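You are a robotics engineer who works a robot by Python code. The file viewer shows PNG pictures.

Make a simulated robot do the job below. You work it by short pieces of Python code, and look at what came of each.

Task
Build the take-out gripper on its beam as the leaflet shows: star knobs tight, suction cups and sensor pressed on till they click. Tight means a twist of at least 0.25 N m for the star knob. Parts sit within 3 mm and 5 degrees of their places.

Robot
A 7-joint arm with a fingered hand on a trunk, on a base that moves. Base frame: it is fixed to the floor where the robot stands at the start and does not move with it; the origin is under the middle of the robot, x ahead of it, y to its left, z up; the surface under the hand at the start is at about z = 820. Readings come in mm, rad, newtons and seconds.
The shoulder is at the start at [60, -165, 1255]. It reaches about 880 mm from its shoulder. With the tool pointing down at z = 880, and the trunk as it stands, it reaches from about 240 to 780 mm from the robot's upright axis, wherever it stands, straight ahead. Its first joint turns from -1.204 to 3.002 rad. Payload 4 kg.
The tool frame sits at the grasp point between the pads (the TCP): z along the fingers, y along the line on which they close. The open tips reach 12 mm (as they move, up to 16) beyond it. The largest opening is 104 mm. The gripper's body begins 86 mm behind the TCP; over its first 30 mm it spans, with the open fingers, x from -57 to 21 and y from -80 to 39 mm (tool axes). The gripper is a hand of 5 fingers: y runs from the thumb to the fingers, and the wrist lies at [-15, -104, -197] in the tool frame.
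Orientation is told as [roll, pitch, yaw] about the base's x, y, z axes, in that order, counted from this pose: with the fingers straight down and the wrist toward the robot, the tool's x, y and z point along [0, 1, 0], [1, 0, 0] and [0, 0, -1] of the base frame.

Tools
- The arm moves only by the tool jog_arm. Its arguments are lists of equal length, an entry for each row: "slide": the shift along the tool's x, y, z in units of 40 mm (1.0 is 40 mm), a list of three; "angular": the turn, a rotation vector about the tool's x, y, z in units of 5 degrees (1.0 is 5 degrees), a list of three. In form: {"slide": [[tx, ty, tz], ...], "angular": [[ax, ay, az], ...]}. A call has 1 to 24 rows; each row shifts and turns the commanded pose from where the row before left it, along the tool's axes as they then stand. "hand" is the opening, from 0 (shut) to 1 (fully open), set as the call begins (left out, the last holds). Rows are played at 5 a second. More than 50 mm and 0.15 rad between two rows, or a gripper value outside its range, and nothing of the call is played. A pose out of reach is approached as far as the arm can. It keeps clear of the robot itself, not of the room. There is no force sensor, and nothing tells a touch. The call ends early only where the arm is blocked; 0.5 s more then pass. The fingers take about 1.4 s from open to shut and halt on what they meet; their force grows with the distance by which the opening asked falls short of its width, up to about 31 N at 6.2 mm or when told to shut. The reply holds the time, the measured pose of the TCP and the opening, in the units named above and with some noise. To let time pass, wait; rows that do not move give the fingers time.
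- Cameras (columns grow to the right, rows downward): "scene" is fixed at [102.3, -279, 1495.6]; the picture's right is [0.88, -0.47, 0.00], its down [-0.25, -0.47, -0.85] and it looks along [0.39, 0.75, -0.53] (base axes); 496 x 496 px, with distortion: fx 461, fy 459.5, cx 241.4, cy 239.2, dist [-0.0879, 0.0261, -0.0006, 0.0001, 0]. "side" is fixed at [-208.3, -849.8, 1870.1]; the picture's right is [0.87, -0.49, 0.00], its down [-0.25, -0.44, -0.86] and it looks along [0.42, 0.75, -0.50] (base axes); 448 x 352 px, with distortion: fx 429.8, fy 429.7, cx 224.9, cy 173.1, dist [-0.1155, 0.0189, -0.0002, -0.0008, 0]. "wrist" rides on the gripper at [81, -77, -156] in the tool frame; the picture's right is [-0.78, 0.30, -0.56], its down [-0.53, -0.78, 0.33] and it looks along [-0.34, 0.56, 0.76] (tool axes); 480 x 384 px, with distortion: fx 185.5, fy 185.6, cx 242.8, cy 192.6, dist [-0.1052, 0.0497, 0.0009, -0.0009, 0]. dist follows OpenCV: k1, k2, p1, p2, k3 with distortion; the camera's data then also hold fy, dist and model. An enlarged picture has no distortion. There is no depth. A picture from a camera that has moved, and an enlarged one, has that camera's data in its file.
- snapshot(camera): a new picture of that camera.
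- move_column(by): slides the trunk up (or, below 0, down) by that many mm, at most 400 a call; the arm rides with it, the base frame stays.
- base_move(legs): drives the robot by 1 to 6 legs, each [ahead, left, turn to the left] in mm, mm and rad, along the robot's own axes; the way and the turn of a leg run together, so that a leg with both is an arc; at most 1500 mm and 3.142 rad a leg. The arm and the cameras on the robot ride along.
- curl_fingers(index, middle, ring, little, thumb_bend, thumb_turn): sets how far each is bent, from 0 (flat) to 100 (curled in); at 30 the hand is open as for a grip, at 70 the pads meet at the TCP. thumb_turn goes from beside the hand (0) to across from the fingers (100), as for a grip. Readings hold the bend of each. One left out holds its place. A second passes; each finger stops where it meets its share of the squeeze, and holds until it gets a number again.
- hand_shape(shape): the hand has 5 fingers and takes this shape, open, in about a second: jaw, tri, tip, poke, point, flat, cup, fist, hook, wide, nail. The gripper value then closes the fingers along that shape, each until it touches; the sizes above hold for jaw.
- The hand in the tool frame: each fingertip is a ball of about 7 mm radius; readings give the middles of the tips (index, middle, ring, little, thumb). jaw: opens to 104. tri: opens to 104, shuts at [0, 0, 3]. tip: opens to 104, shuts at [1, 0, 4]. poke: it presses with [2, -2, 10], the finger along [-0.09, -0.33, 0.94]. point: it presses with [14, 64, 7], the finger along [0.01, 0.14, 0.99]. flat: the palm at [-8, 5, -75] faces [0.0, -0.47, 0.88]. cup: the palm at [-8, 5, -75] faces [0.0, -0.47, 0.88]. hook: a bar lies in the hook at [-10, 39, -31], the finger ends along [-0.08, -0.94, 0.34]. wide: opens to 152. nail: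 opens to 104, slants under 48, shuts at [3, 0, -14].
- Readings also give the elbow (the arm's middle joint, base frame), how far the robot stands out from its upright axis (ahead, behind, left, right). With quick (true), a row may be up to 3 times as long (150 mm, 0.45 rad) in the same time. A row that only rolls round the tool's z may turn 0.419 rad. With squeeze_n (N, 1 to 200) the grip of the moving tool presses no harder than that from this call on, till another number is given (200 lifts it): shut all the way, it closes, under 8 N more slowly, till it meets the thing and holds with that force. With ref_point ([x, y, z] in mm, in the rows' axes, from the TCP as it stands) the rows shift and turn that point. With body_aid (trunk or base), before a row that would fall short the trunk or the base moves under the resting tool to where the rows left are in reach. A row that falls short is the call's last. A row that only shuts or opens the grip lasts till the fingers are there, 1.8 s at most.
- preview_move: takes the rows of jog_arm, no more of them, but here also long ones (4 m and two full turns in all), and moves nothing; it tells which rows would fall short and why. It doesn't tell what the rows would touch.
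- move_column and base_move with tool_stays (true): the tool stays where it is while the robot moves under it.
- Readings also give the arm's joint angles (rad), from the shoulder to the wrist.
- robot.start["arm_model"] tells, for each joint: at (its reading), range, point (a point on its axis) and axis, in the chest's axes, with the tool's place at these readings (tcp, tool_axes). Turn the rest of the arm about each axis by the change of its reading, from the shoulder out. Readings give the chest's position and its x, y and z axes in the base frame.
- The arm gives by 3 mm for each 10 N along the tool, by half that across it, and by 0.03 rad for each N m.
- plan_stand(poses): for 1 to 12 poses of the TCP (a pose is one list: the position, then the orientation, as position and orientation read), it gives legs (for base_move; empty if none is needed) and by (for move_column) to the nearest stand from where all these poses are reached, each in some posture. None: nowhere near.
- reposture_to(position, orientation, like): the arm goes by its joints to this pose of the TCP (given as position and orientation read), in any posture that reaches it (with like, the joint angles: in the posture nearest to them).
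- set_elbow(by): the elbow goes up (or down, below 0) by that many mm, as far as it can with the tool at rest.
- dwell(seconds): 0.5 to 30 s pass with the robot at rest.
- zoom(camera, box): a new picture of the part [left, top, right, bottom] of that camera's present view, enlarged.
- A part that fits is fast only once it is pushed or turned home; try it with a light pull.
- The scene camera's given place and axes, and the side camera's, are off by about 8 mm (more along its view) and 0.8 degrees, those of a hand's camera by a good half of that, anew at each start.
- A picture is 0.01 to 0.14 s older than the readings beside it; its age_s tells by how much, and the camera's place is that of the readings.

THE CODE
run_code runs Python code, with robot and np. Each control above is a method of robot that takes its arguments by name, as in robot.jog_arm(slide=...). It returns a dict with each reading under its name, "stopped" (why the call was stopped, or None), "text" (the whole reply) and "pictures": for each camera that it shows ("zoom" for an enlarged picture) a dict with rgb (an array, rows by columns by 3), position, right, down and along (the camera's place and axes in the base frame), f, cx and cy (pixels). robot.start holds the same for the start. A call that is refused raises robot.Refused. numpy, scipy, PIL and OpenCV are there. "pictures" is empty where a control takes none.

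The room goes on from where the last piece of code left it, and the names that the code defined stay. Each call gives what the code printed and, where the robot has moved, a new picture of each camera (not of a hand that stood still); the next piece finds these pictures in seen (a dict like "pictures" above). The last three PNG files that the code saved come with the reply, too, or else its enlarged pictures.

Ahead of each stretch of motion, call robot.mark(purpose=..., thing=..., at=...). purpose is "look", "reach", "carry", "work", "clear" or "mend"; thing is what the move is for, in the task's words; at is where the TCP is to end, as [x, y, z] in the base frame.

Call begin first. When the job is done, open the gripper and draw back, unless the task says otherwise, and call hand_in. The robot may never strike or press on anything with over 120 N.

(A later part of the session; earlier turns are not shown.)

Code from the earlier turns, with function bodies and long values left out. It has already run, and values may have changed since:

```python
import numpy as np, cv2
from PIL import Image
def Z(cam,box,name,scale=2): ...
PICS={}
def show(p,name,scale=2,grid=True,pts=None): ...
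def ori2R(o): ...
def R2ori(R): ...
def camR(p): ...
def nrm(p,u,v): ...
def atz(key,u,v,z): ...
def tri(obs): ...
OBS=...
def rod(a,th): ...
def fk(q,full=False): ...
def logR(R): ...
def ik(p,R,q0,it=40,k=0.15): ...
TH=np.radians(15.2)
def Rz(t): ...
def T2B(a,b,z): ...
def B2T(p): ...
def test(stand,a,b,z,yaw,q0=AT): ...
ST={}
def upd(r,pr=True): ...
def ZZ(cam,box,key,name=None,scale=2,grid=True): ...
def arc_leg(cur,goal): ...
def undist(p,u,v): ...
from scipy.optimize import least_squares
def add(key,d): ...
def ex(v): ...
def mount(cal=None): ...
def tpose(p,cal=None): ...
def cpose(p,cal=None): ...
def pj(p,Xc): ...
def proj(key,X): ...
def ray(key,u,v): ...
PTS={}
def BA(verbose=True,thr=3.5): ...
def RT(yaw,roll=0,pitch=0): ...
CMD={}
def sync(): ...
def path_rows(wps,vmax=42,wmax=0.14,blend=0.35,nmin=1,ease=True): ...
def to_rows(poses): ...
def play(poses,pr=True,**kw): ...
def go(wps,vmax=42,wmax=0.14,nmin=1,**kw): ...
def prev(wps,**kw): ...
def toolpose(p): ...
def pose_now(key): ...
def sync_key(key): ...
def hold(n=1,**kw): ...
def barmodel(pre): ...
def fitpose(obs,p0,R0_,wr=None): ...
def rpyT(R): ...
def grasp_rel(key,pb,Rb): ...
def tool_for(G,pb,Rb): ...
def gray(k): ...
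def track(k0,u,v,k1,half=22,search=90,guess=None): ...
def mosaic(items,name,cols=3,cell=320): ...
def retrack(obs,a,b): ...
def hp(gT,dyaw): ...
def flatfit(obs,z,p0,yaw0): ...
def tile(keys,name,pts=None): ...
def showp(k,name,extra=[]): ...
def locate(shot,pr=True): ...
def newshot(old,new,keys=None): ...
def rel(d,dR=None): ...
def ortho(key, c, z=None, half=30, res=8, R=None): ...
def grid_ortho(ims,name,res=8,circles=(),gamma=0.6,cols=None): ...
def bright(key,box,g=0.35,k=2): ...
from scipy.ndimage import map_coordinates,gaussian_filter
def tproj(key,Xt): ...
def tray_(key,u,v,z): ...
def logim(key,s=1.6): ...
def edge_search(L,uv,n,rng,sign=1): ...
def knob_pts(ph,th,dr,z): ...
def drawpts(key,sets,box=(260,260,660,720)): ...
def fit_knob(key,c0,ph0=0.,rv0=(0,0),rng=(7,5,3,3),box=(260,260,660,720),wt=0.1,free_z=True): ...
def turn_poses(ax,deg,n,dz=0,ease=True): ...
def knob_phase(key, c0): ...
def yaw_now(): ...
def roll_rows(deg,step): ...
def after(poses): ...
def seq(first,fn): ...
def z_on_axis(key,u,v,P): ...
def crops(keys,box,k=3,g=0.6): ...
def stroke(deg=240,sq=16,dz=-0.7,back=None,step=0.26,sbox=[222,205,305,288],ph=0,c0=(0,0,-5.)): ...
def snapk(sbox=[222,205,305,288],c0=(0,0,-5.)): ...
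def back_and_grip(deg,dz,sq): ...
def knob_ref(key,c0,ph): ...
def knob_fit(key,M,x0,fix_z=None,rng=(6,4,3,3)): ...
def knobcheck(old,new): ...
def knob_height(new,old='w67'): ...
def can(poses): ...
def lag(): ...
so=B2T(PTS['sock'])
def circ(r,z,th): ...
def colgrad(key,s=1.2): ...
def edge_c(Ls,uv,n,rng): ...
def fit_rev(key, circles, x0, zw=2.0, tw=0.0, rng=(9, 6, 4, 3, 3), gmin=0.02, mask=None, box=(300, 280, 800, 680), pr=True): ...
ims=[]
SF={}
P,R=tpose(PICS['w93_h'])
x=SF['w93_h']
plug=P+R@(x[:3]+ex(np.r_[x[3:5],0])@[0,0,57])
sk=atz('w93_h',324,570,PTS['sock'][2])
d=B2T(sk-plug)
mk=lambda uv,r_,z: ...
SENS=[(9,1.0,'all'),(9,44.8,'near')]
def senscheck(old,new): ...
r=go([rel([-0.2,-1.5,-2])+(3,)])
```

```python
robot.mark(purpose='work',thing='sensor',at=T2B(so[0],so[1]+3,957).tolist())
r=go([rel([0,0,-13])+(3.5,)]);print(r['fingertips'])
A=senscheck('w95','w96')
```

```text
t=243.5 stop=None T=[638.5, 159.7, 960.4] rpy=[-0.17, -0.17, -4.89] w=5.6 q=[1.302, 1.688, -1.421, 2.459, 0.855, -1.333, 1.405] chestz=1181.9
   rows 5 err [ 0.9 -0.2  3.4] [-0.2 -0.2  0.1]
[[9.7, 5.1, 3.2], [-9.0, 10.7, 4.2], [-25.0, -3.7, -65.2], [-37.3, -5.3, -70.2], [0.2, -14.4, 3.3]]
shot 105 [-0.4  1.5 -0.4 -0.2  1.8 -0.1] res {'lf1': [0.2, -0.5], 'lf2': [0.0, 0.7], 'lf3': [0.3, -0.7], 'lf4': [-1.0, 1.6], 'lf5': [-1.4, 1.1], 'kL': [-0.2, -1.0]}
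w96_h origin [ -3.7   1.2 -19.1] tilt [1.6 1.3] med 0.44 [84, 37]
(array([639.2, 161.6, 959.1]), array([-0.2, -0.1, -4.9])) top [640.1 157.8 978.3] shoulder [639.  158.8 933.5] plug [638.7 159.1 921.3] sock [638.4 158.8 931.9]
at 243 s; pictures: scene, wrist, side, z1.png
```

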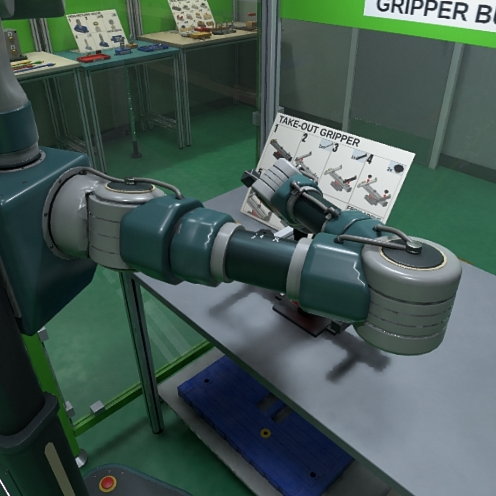

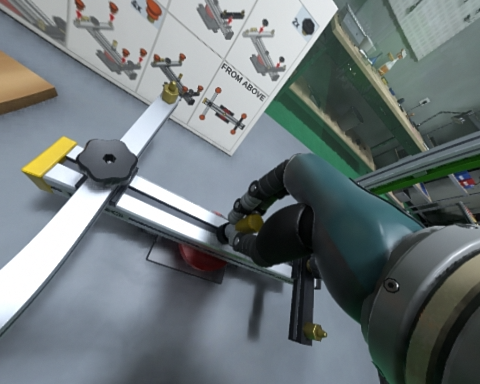

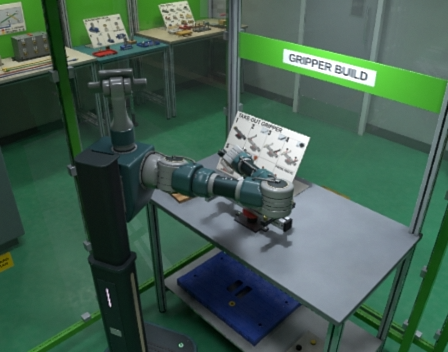

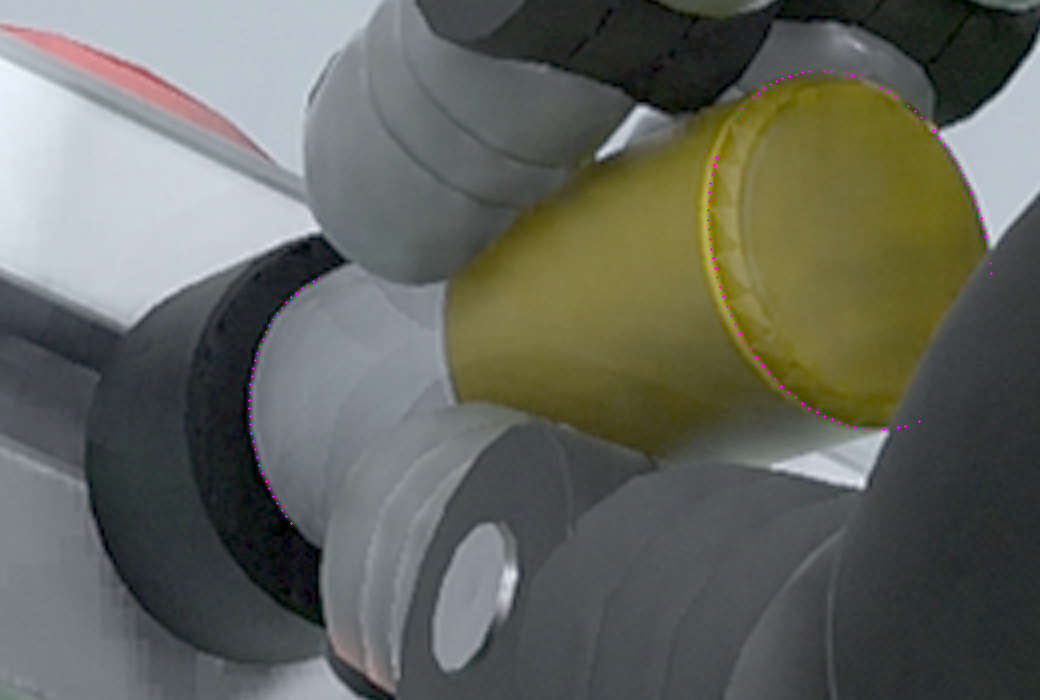

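```python
r=go([rel([0,0,-8])+(2.5,)],squeeze_n=20);print(r['fingertips'])
A=senscheck('w96','w97')
```

```text
t=244.6 stop=None T=[639.4, 162.1, 956.3] rpy=[-0.06, -0.52, -4.77] w=4.9 q=[1.293, 1.686, -1.426, 2.456, 0.838, -1.319, 1.414] chestz=1181.8
   rows 5 err [1.8 2.3 7.3] [-0.1 -0.5  0.2]
[[6.2, 6.5, 3.2], [-8.7, 10.8, 2.6], [-25.0, -3.7, -65.2], [-37.3, -5.3, -70.2], [0.2, -14.4, 3.3]]
shot 106 [ 0.3  0.9  0.5  0.2  0.5 -1. ] res {'lf1': [1.2, -1.1], 'lf2': [0.9, 0.5], 'lf3': [0.3, -0.6], 'lf4': [-0.9, 2.0], 'lf5': [-1.4, 0.5], 'kL': [-0.2, -1.0]}
w97_h origin [ -4.3   0.1 -19.6] tilt [-1.2  3.7] med 0.61 [63, 29]
(array([640. , 163. , 956.3]), array([ 0.1, -0.5, -4.9])) top [639.5 158.7 975.9] shoulder [641.  161.5 931.2] plug [641.5 162.3 919.1] sock [638.4 158.8 931.9]
at 245 s; pictures: scene, wrist, side, z1.png
```

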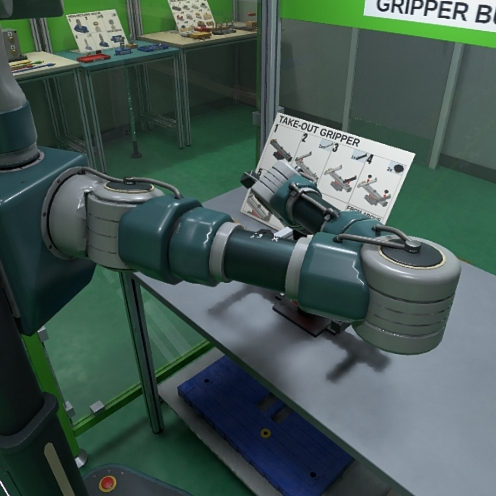

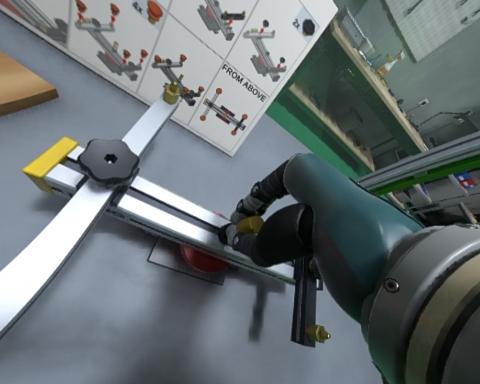

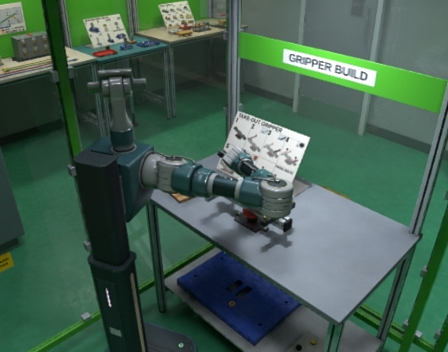

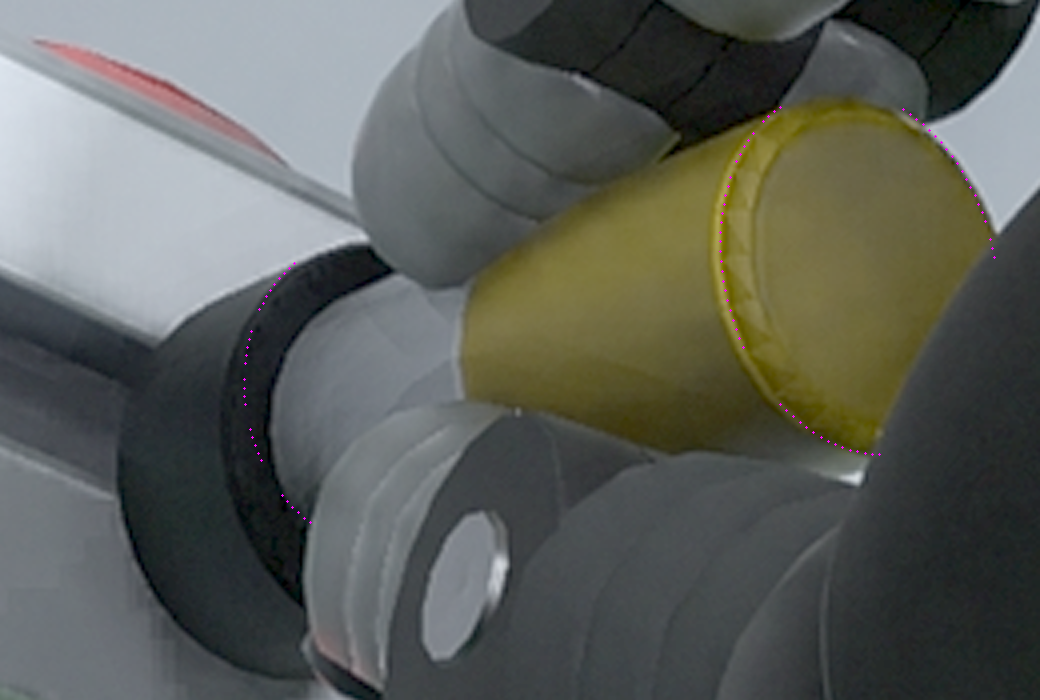

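```python
x,im0=fit_rev('w97_h',SENS,SF['w96_h']+[-1.8,-1,0,0,0],mask=mk,zw=2,box=(260,330,780,680));SF['w97_h']=x
r=go([rel([0,0,8.5])+(3,)],squeeze_n=5);print(r['fingertips'])
A=senscheck('w97','w98')
Image.fromarray(np.hstack([cv2.resize((255*(gray(k)[330:700,270:780]/255.)**0.55).astype(np.uint8),None,fx=1.5,fy=1.5) for k in ('w97_h','w98_h')])).save('z2.png')
```

```text
w97_h origin [ -4.6  -0.  -19.6] tilt [0.8 0.4] med 0.44 [72, 34]
t=245.7 stop=None T=[639.6, 161.8, 958.2] rpy=[-0.17, -0.11, -4.89] w=5.7 q=[1.297, 1.688, -1.417, 2.457, 0.855, -1.33, 1.407] chestz=1181.7
   rows 4 err [2.  1.9 0.7] [-0.2 -0.1  0.1]
[[9.1, 6.1, 4.9], [-8.4, 11.0, 3.5], [-25.0, -3.7, -65.2], [-37.3, -5.3, -70.2], [1.3, -15.1, 2.7]]
shot 107 [-0.4  0.  -0.3 -0.2  0.9 -0.5] res {'lf1': [1.1, -0.7], 'lf2': [0.5, 0.2], 'lf3': [0.4, -0.2], 'lf4': [-1.1, 2.4], 'lf5': [-1.6, 0.5], 'kL': [-0.1, -0.3]}
w98_h origin [ -7.4   2.2 -14.4] tilt [0.8 0.9] med 0.72 [60, 20]
(array([639.7, 161.7, 957.8]), array([-0.2, -0.1, -4.9])) top [641.3 154.2 972.2] shoulder [640.7 154.8 927.4] plug [640.6 155.  915.2] sock [638.4 158.8 931.9]
at 246 s; pictures: scene, wrist, side, z1.png, z2.png
```

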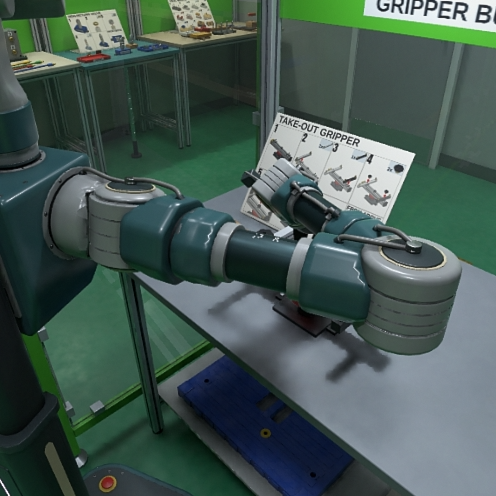

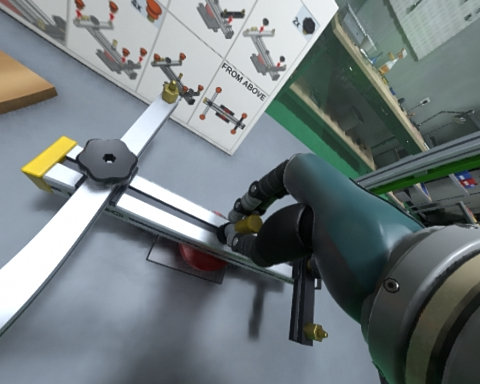

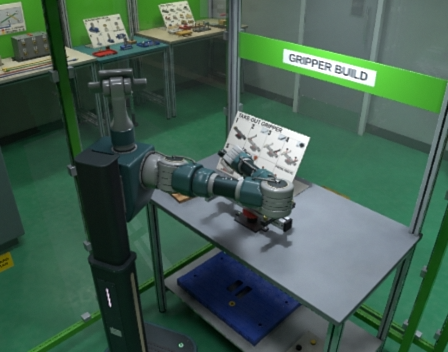

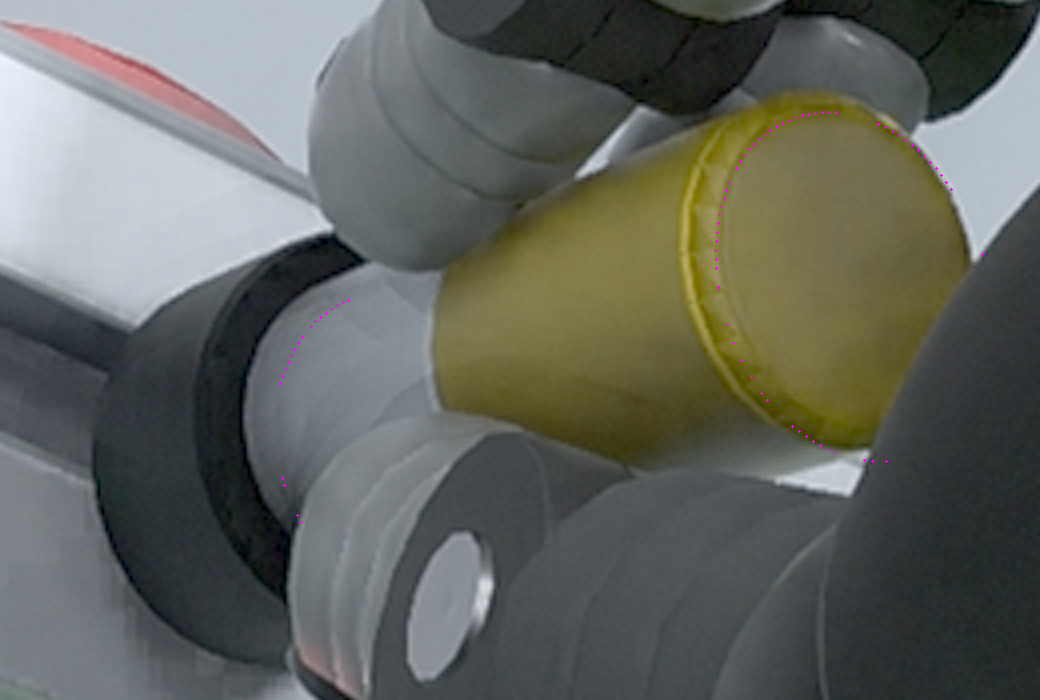

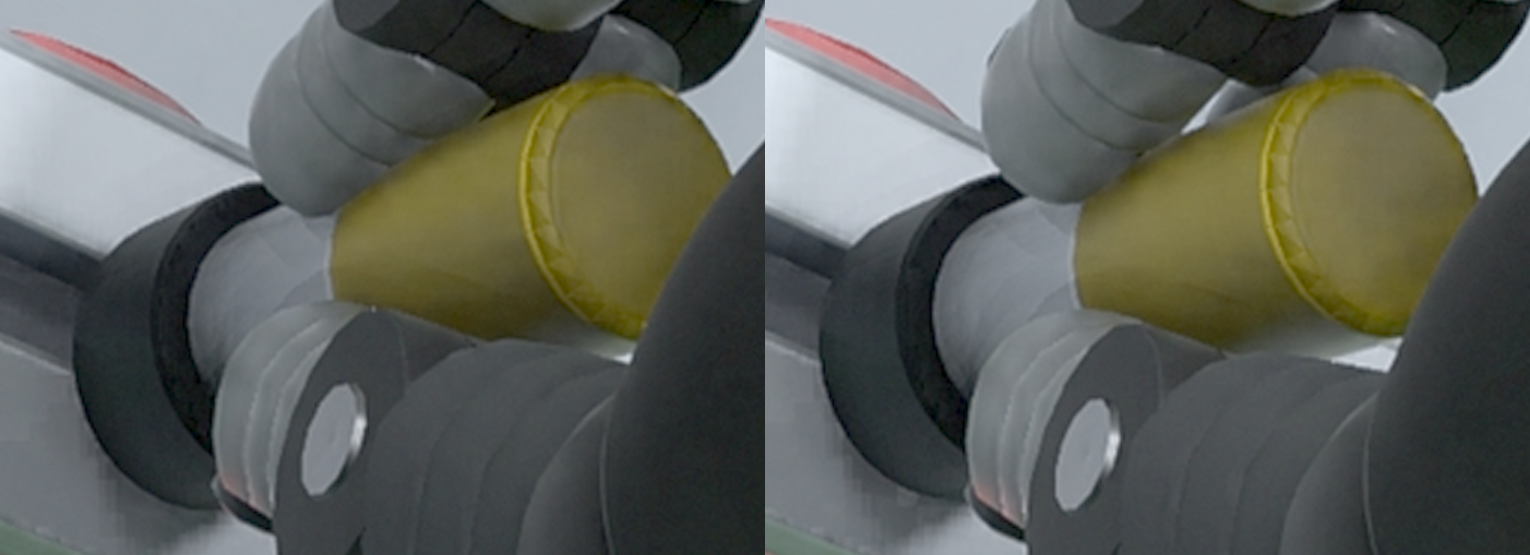

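```python
r=go([rel([0,0,4.5])+(3,)]);print(r['fingertips'])
newshot('w98','w99');print(pose_now('w99_h'))
Image.fromarray(np.hstack([cv2.resize((255*(gray(k)[330:700,270:780]/255.)**0.55).astype(np.uint8),None,fx=1.5,fy=1.5) for k in ('w98_h','w99_h')])).save('z2.png')
```

```text
t=246.8 stop=None T=[638.7, 160.4, 964.1] rpy=[-0.23, -0.17, -4.94] w=7.9 q=[1.306, 1.693, -1.401, 2.459, 0.873, -1.34, 1.395] chestz=1181.9
   rows 3 err [1.1 0.5 2.1] [-0.2 -0.1  0.1]
[[9.1, 6.2, 4.1], [-8.1, 12.7, 3.8], [-24.7, -3.9, -63.8], [-37.3, -5.3, -70.2], [0.6, -15.2, 3.1]]
shot 108 [-0.1  0.5  0.1  0.3  0.3  0.2] res {'lf1': [0.7, -1.5], 'lf2': [-0.2, 0.1], 'lf3': [0.3, -0.6], 'lf4': [-1.1, 1.9], 'lf5': [-0.6, 0.5], 'kL': [0.1, -0.2]}
(array([639.2, 160.7, 963.9]), array([-0.2, -0.2, -5. ]))
at 247 s; pictures: scene, wrist, side, z2.png
```

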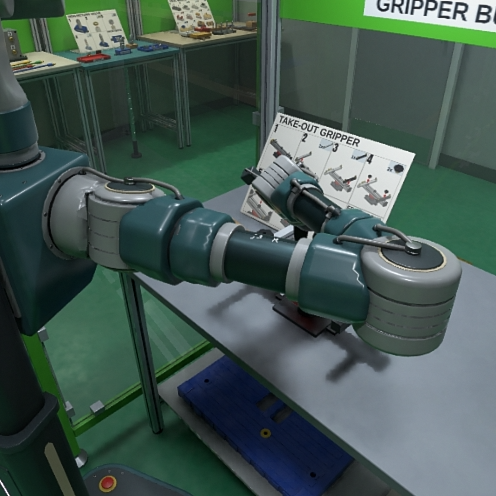

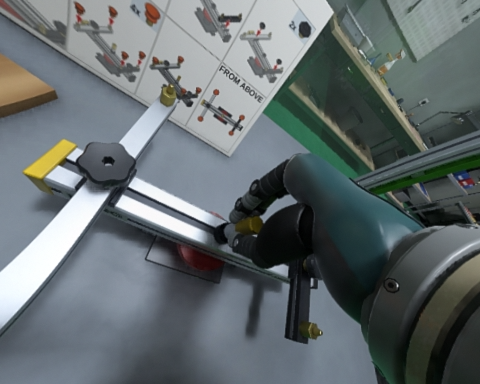

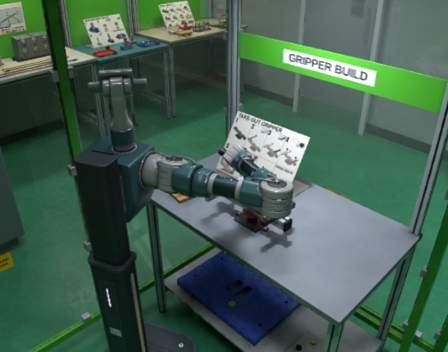

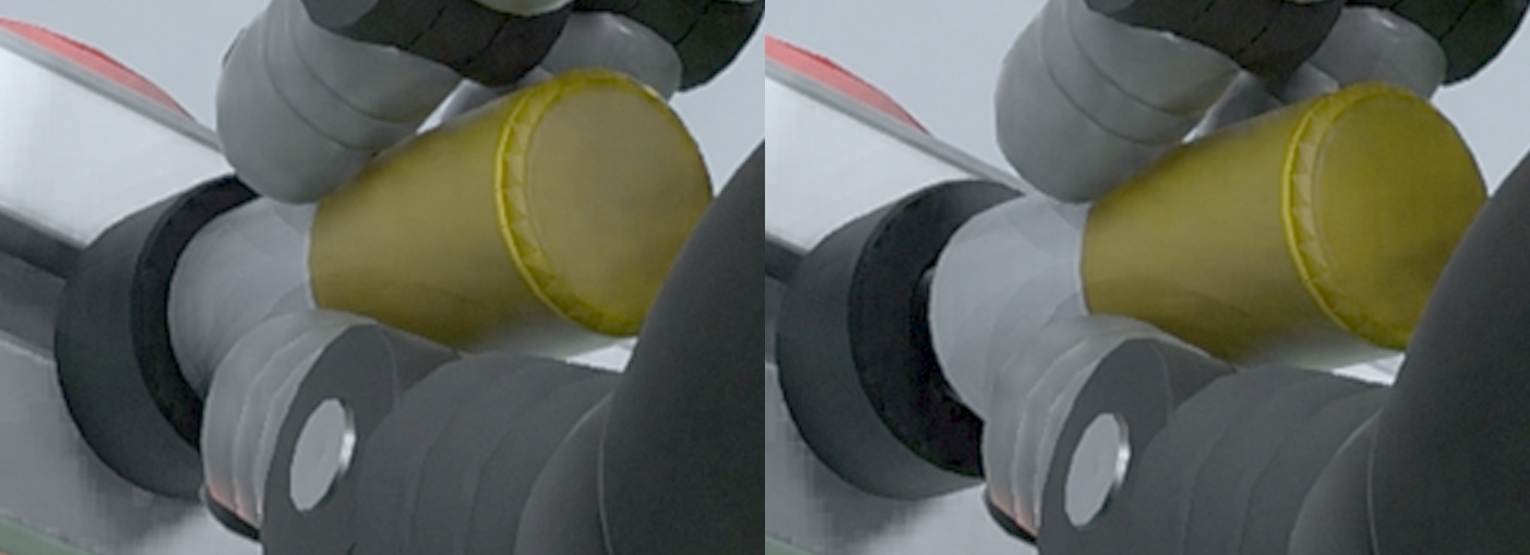

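```python
robot.mark(purpose='mend',thing='sensor',at=T2B(so[0],so[1]+3,957).tolist())
r=hold(2,squeeze_n=16,hand=0)
r=go([rel([0,0,9])+(4,)]);print(r['fingertips'])
SF['w99_h']=np.r_[tray_('w99_h',683,464,-17.7)-[0,0,1],0.0,0.04]
A=senscheck('w99','w100');showp('w100_h','z2.png')
```

```text
t=247.5 stop=None T=[638.5, 160.8, 963.8] rpy=[-0.23, -0.06, -5.0] w=5.2 q=[1.306, 1.693, -1.403, 2.459, 0.874, -1.34, 1.395] chestz=1181.9
   rows 2 err [0.9 1.  1.8] [-0.2 -0.  -0. ]
t=248.6 stop=None T=[640.2, 160.5, 972.8] rpy=[-0.23, -0.17, -5.0] w=5.2 q=[1.319, 1.688, -1.379, 2.459, 0.904, -1.361, 1.381] chestz=1181.9
   rows 4 err [2.6 0.6 1.8] [-0.2 -0.1 -0. ]
[[8.5, 3.1, 3.7], [-11.2, 12.2, 3.9], [-24.7, -3.9, -63.8], [-36.7, -5.4, -70.1], [0.1, -12.5, 3.3]]
shot 110 [-0.7  0.5 -0.9 -0.2  1.5  0.5] res {'lf1': [-0.0, -0.7], 'lf2': [-0.3, 0.3], 'lf3': [-0.0, -0.3], 'lf4': [-1.4, 1.3], 'lf5': [-0.5, 1.0], 'kL': [0.1, -0.3]}
w100_h origin [ -5.4   1.3 -18.5] tilt [1.1 2.3] med 0.48 [66, 37]
(array([640. , 161.7, 972.3]), array([-0.2, -0.1, -4.9])) top [640.8 156.3 990.8] shoulder [640.2 158.  946. ] plug [640.  158.5 933.8] sock [638.4 158.8 931.9]
at 249 s; pictures: scene, wrist, side, z1.png, z2.png
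```

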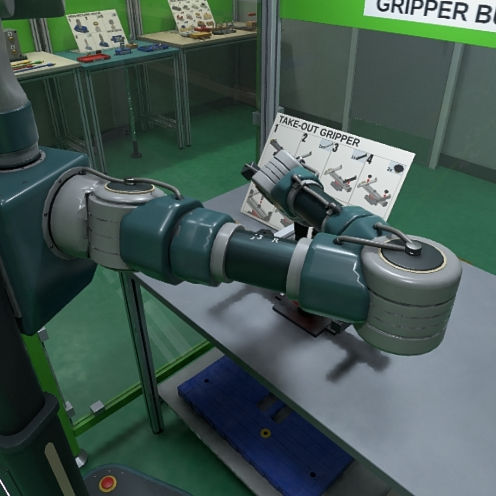

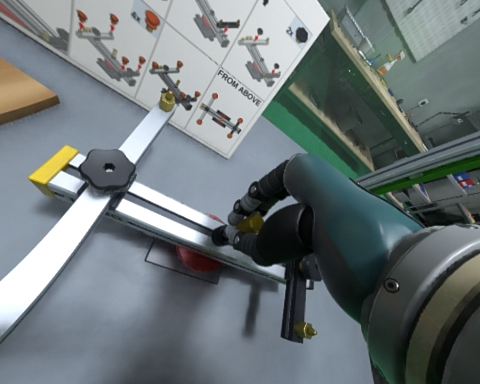

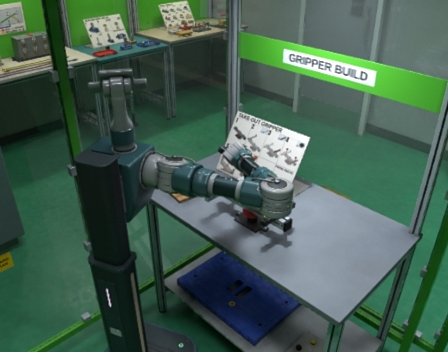

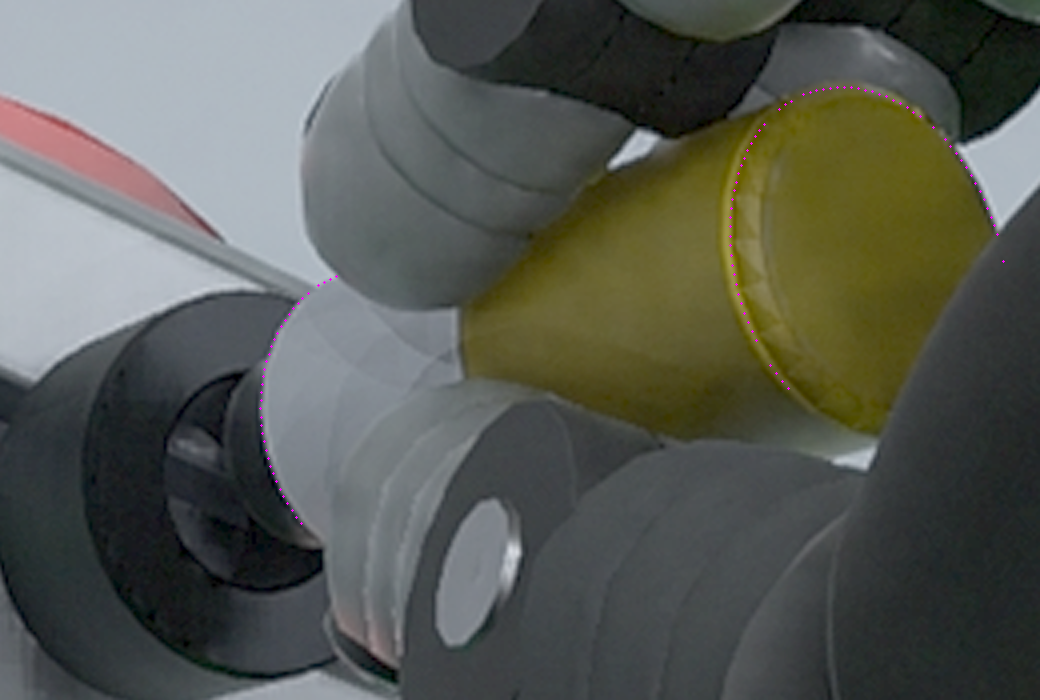

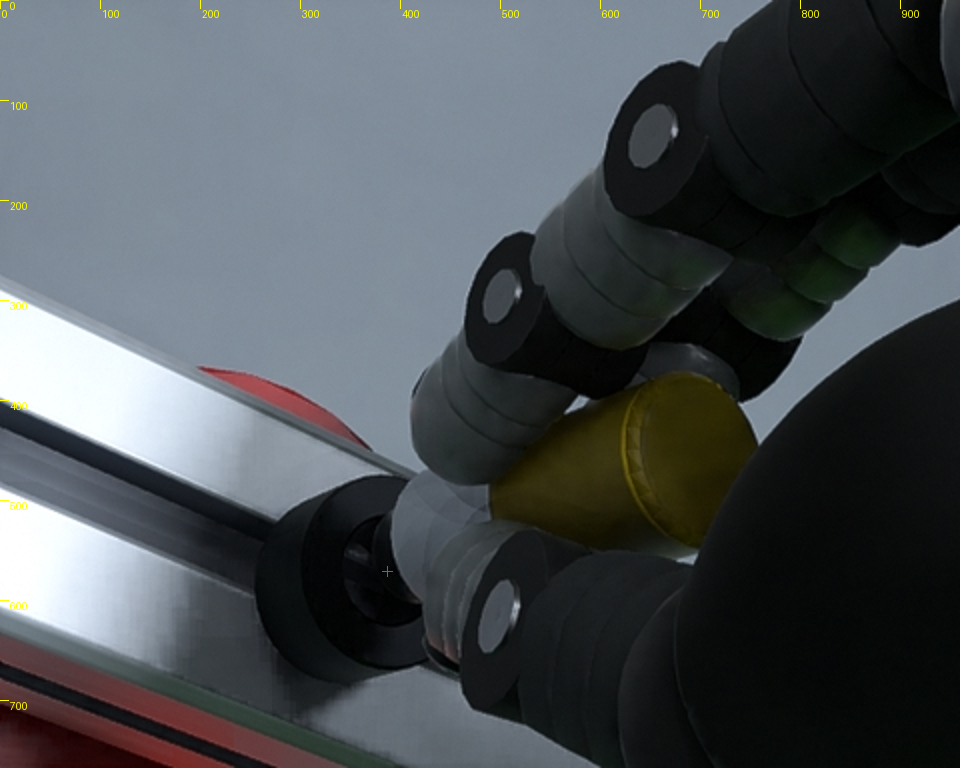

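```python
import inspect
print(CMD)
print(ST['r']['text'])
robot.zoom(camera='wrist',box=[150,140,330,284])
robot.snapshot(camera='scene')
```

```text
{'p': array([573.4, 321.4, 971. ]), 'R': array([[-0.2,  1. ,  0. ],
       [ 1. ,  0.2,  0. ],
       [ 0. ,  0. , -1. ]])}
time_s: 248.6
position: [575.7, 322.7, 972.8]
orientation: [-0.004, -0.003, 0.178]
gripper_width: 5.2
shape: tri
bend: [71.0, 66.0, 100.0, 100.0, 66.0, 100.0]
fingertips: [[8.5, 3.1, 3.7], [-11.2, 12.2, 3.9], [-24.7, -3.9, -63.8], [-36.7, -5.4, -70.1], [0.1, -12.5, 3.3]]
joint angles: [1.319, 1.688, -1.379, 2.459, 0.904, -1.361, 1.381]
elbow: [417.3, -20.8, 1192.9]
joints allow a turn about the tool's z of: [1.571, -4.189]
trunk travel left (down, up): [-677.0, 233.0]
robot x, y, heading: [65.6, 339.9, 0.701]
stands out: [426.0, 240.0, 240.0, 578.0]
chest position: [66.5, 334.5, 1181.9]
chest axes: [[0.766, 0.6429, -0.001], [-0.6429, 0.766, 0.0036], [0.0031, -0.0022, 1.0]]
at 249 s; pictures: 458_zoom.png
```

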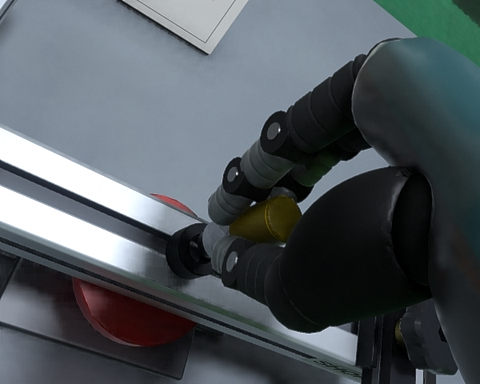

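```python
robot.mark(purpose='mend',thing='sensor',at=T2B(642.8,163.5,958).tolist())
dR=ex(Rz(TH)@np.array([-0.0386,-0.014,0])*0.8)
r=go([rel([-1.8,1.2,0.0],dR)],nmin=2)
try:
    A=senscheck('w100','w101')
except Exception as e: print('ERR',e)
```

```text
t=249.4 stop=None T=[639.0, 163.7, 972.0] rpy=[-1.95, -0.92, -4.89] w=4.7 q=[1.314, 1.667, -1.375, 2.471, 0.878, -1.405, 1.393] chestz=1181.9
   rows 2 err [3.2 2.7 1. ] [-0.2 -0.1  0.1]
shot 111 [ 0.5  0.4  0.2  0.4  0.2 -0.1] res {'lf1': [0.2, -0.6], 'lf2': [-0.4, -0.4], 'lf3': [0.2, -0.5], 'lf4': [-0.7, 0.7], 'lf5': [0.1, 0.7], 'kL': [0.3, -0.5]}
w101_h origin [ -5.8   1.4 -17.9] tilt [1.6 3.3] med 0.42 [71, 35]
(array([639.1, 163.3, 972.2]), array([-1.9, -0.9, -4.9])) top [639.8 158.  990.4] shoulder [639.3 159.2 945.6] plug [639.2 159.5 933.4] sock [638.4 158.8 931.9]
at 249 s; pictures: scene, wrist, side, z1.png
```

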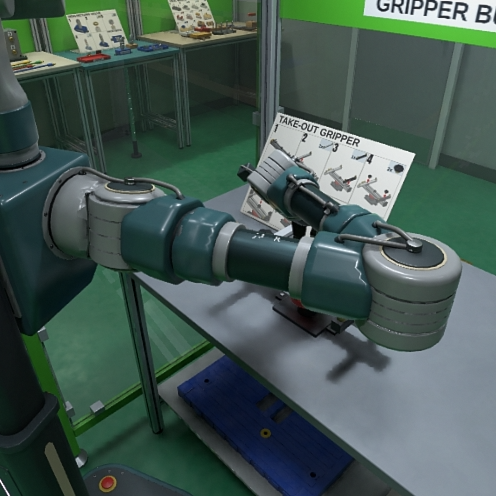

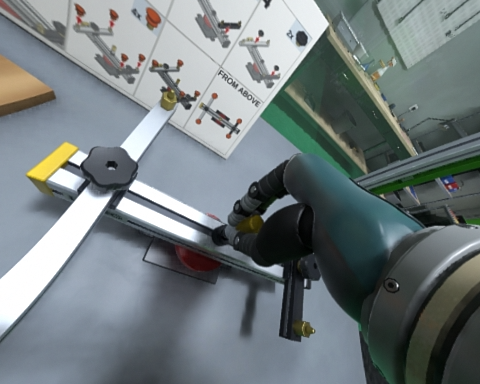

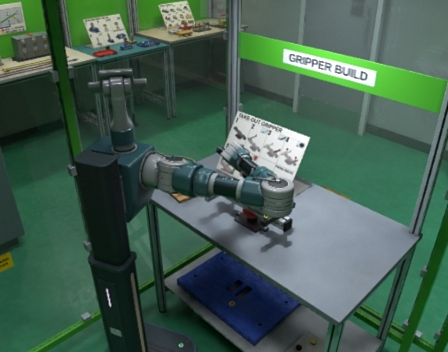

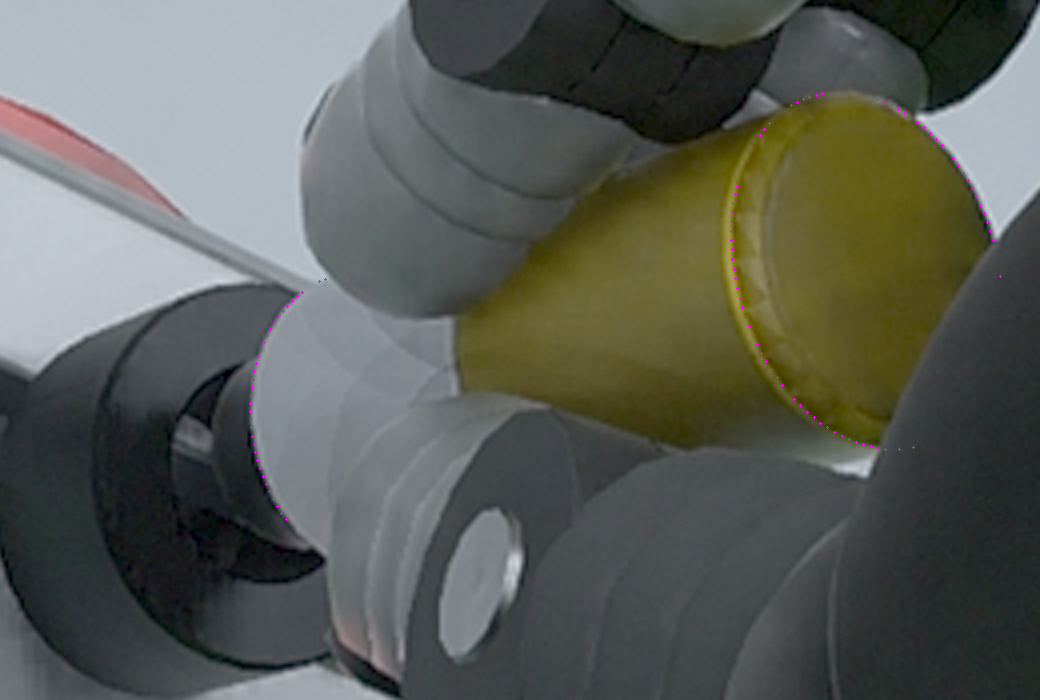

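```python
r=go([rel([-0.5,-0.4,-11.0])+(6,)])
try:
    SF['w101_h']=SF['w101_h'].copy()
    A=senscheck('w101','w102')
except Exception as e: print('ERR',e)
```

```text
t=250.3 stop=None T=[636.3, 163.0, 962.4] rpy=[-1.89, -1.03, -4.89] w=6.2 q=[1.288, 1.669, -1.4, 2.475, 0.836, -1.381, 1.417] chestz=1181.9
   rows 3 err [1.  2.3 2.4] [-0.2 -0.2  0.1]
shot 112 [ 0.5  0.7 -0.4 -0.   2.  -0.4] res {'lf1': [-0.5, 0.3], 'lf2': [-0.3, -0.5], 'lf3': [-0.2, -0.3], 'lf4': [-1.5, 1.0], 'lf5': [0.2, 1.4], 'kL': [0.4, -1.2]}
w102_h origin [ -6.9   1.7 -18.2] tilt [0.9 4.2] med 0.06 [71, 39]
(array([637.3, 163. , 961.5]), array([-1.9, -0.9, -4.9])) top [638.1 156.6 979.9] shoulder [638.3 158.4 935.2] plug [638.3 158.9 923. ] sock [638.4 158.8 931.9]
at 250 s; pictures: scene, wrist, side, z1.png
```

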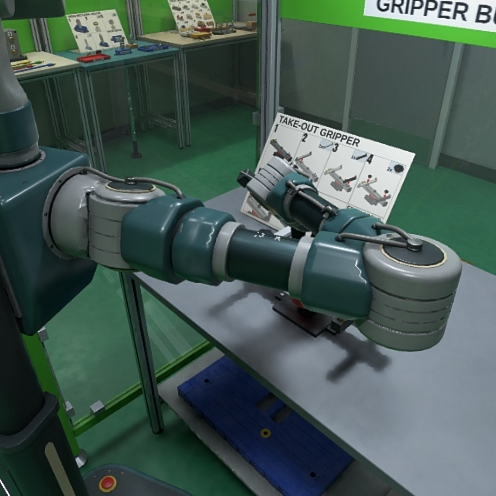

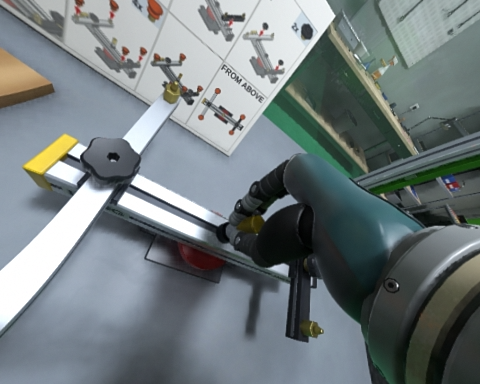

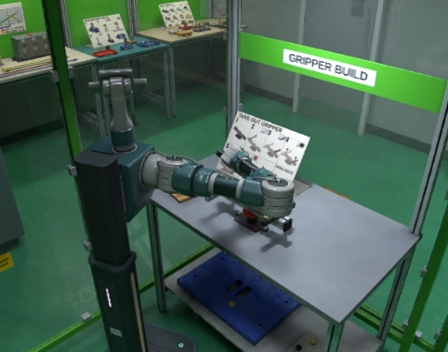

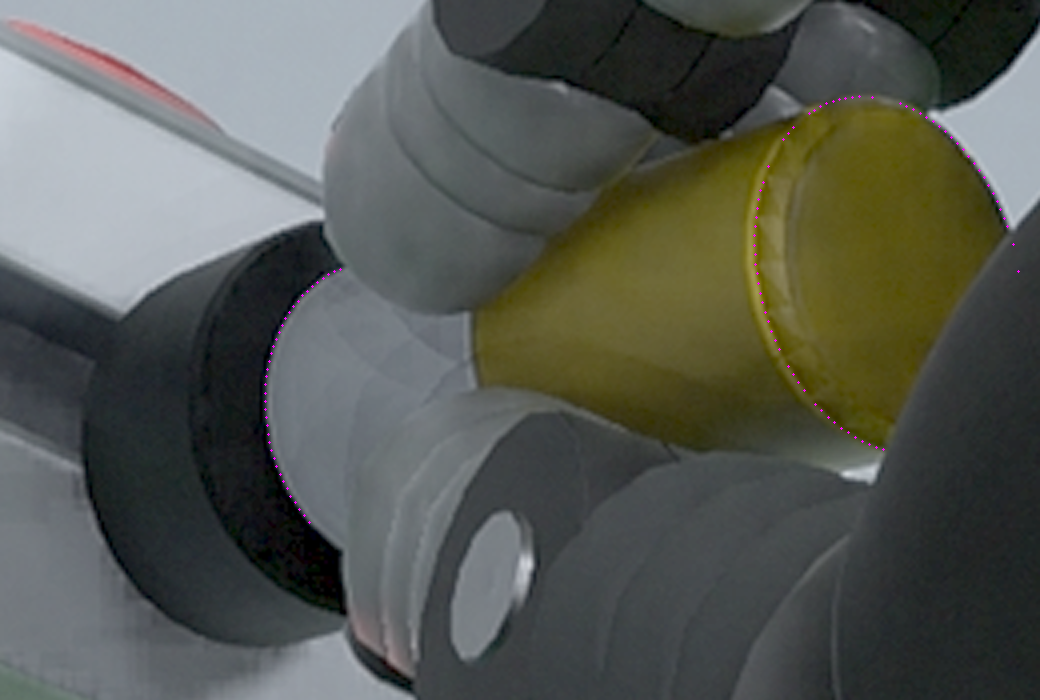

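```python
robot.mark(purpose='work',thing='sensor',at=T2B(637.5,163,957).tolist())
r=go([rel([0.6,0,-11.5])+(4,)])
try:
    A=senscheck('w102','w103')
except Exception as e: print('ERR',e)
print(r['fingertips'],r['bend'])
```

```text
t=251.4 stop=None T=[636.4, 163.4, 956.0] rpy=[-1.78, -1.43, -4.54] w=7.5 q=[1.271, 1.67, -1.412, 2.471, 0.806, -1.356, 1.426] chestz=1181.7
   rows 4 err [0.5 2.7 7.5] [-0.1 -0.6  0.4]
shot 113 [ 0.7  0.7 -0.   0.1  1.5 -0.8] res {'lf1': [-0.5, 0.5], 'lf2': [-0.4, -0.7], 'lf3': [0.5, -0.2], 'lf4': [-1.5, 0.6], 'lf5': [0.5, 1.4], 'kL': [0.3, -1.3]}
w103_h origin [ -6.7   3.1 -18.6] tilt [5.4 5.2] med 0.57 [73, 22]
(array([637.6, 164.2, 956.4]), array([-1.7, -1.3, -4.6])) top [639.8 157.9 975.3] shoulder [636.8 160.9 930.7] plug [636.  161.7 918.5] sock [638.4 158.8 931.9]
[[7.3, 3.3, 3.7], [-10.5, 13.3, 3.2], [-24.7, -3.9, -63.8], [-36.7, -5.4, -70.1], [-2.0, -12.1, 2.2]] [71.0, 66.0, 100.0, 100.0, 65.0, 100.0]
at 251 s; pictures: scene, wrist, side, z1.png
```

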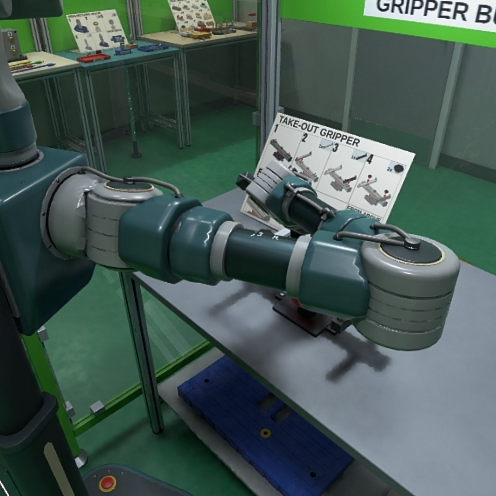

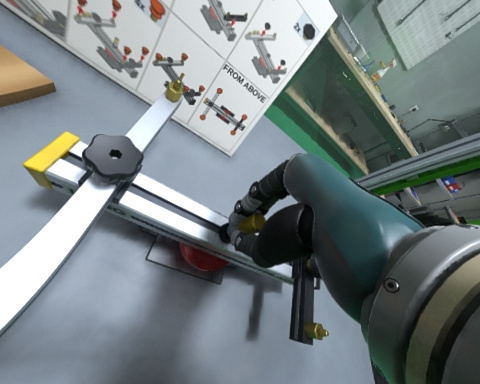

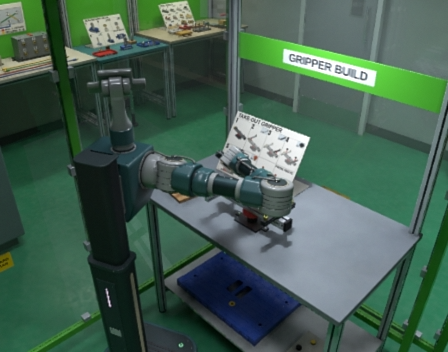

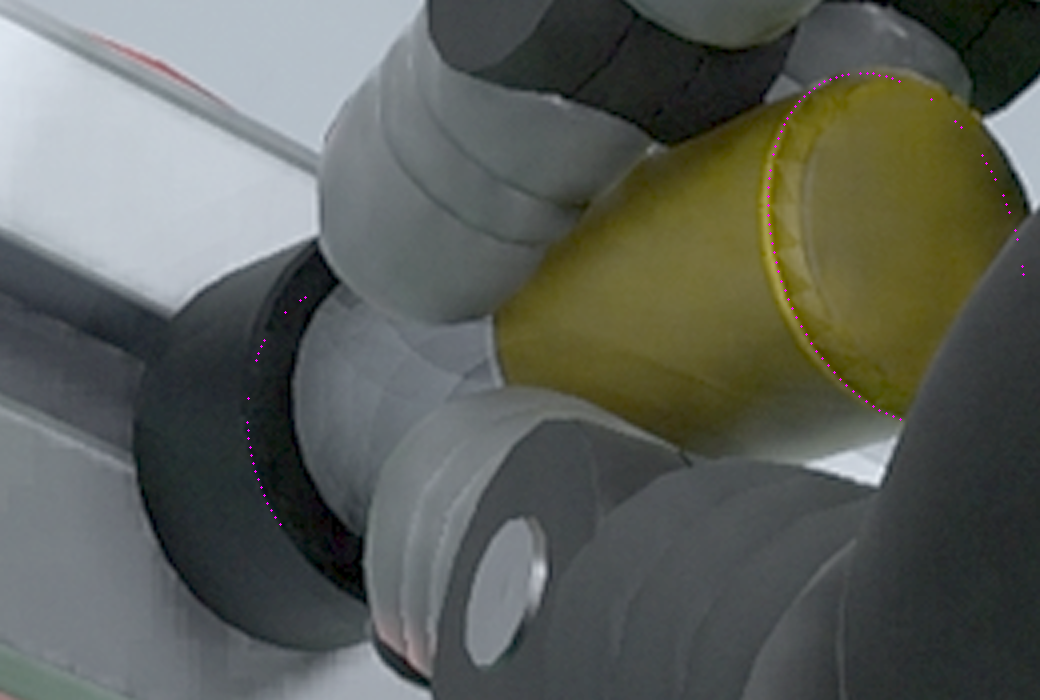

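```python
def sens_seated(key):
    P,R=tpose(PICS[key]);s=B2T(PTS['sock']);top=T2B(s[0],s[1],976.9)
    o=R.T@(top-P);d=R.T@np.array([0,0,-1.]);x0=np.r_[o,-d[1],d[0]]
    x,im=fit_rev(key,SENS,x0,mask=mk,zw=0.5,rng=(6,4,3,3),box=(260,330,780,680));SF[key]=x
    A=lambda z:B2T(P+R@(x[:3]+ex(np.r_[x[3:5],0])@[0,0,z]))
    print(pose_now(key),'top',A(0),'shoulder',A(44.8),'plug',A(57),'sock',s);Image.fromarray(im).save('z1.png');return A
A=sens_seated('w103_h');print(SENS)
```

```text
w103_h origin [ -6.5   2.8 -19.6] tilt [1.8 2.2] med 0.09 [75, 35]
(array([637.6, 164.2, 956.4]), array([-1.7, -1.3, -4.6])) top [639.5 158.2 976.3] shoulder [639.2 158.6 931.5] plug [639.1 158.7 919.3] sock [638.4 158.8 931.9]
[(9, 1.0, 'all'), (9, 44.8, 'near')]
at 251 s; pictures: z1.png
```

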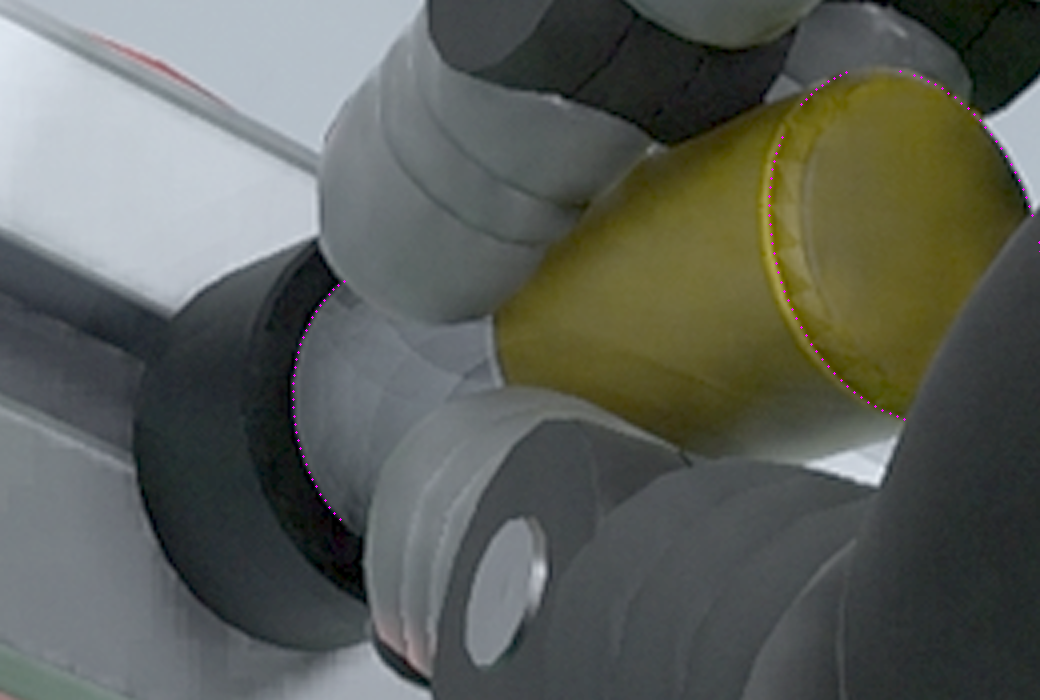

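```python
r=go([rel([0,0,-3.0])+(3,)])
print(r['fingertips'])
r=go([rel([0,0,9.6])+(5,)])
try:
    newshot('w103','w104');A=sens_seated('w104_h')
except Exception as e: print('ERR',e)
print(r['fingertips'],r['bend'])
```

```text
t=252.2 stop=None T=[636.6, 162.9, 955.7] rpy=[-1.72, -1.55, -4.71] w=7.3 q=[1.269, 1.67, -1.412, 2.471, 0.803, -1.356, 1.429] chestz=1181.6
   rows 2 err [ 0.7  2.3 10.2] [-0.1 -0.8  0.3]
[[8.5, 2.7, 4.0], [-9.0, 12.9, 4.4], [-24.7, -3.9, -63.8], [-36.7, -5.4, -70.1], [-2.2, -13.7, 2.0]]
t=253.0 stop=None T=[638.0, 163.4, 958.2] rpy=[-1.83, -0.86, -4.83] w=6.6 q=[1.274, 1.67, -1.401, 2.471, 0.826, -1.367, 1.419] chestz=1180.2
   rows 3 err [2.1 2.8 3.1] [-0.1 -0.1  0.2]
shot 115 [ 0.1 -0.1 -0.5 -0.3  1.3 -0.4] res {'lf1': [-1.2, 0.5], 'lf2': [-0.1, -0.8], 'lf3': [0.4, -0.5], 'lf4': [-1.5, 0.6], 'lf5': [1.2, 2.1], 'kL': [0.3, -0.5]}
w104_h origin [ -5.4   2.6 -19.1] tilt [1.3 2.2] med 0.39 [79, 36]
(array([637.5, 163.4, 957.2]), array([-1.8, -0.9, -4.8])) top [639.4 158.4 976.6] shoulder [639.1 158.8 931.8] plug [639.  158.9 919.6] sock [638.4 158.8 931.9]
[[8.8, 2.0, 2.8], [-8.7, 13.7, 3.2], [-24.7, -3.9, -63.8], [-36.7, -5.4, -70.1], [-1.5, -12.2, 1.6]] [71.0, 65.0, 100.0, 100.0, 66.0, 100.0]
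at 253 s; pictures: scene, wrist, side, z1.png
```

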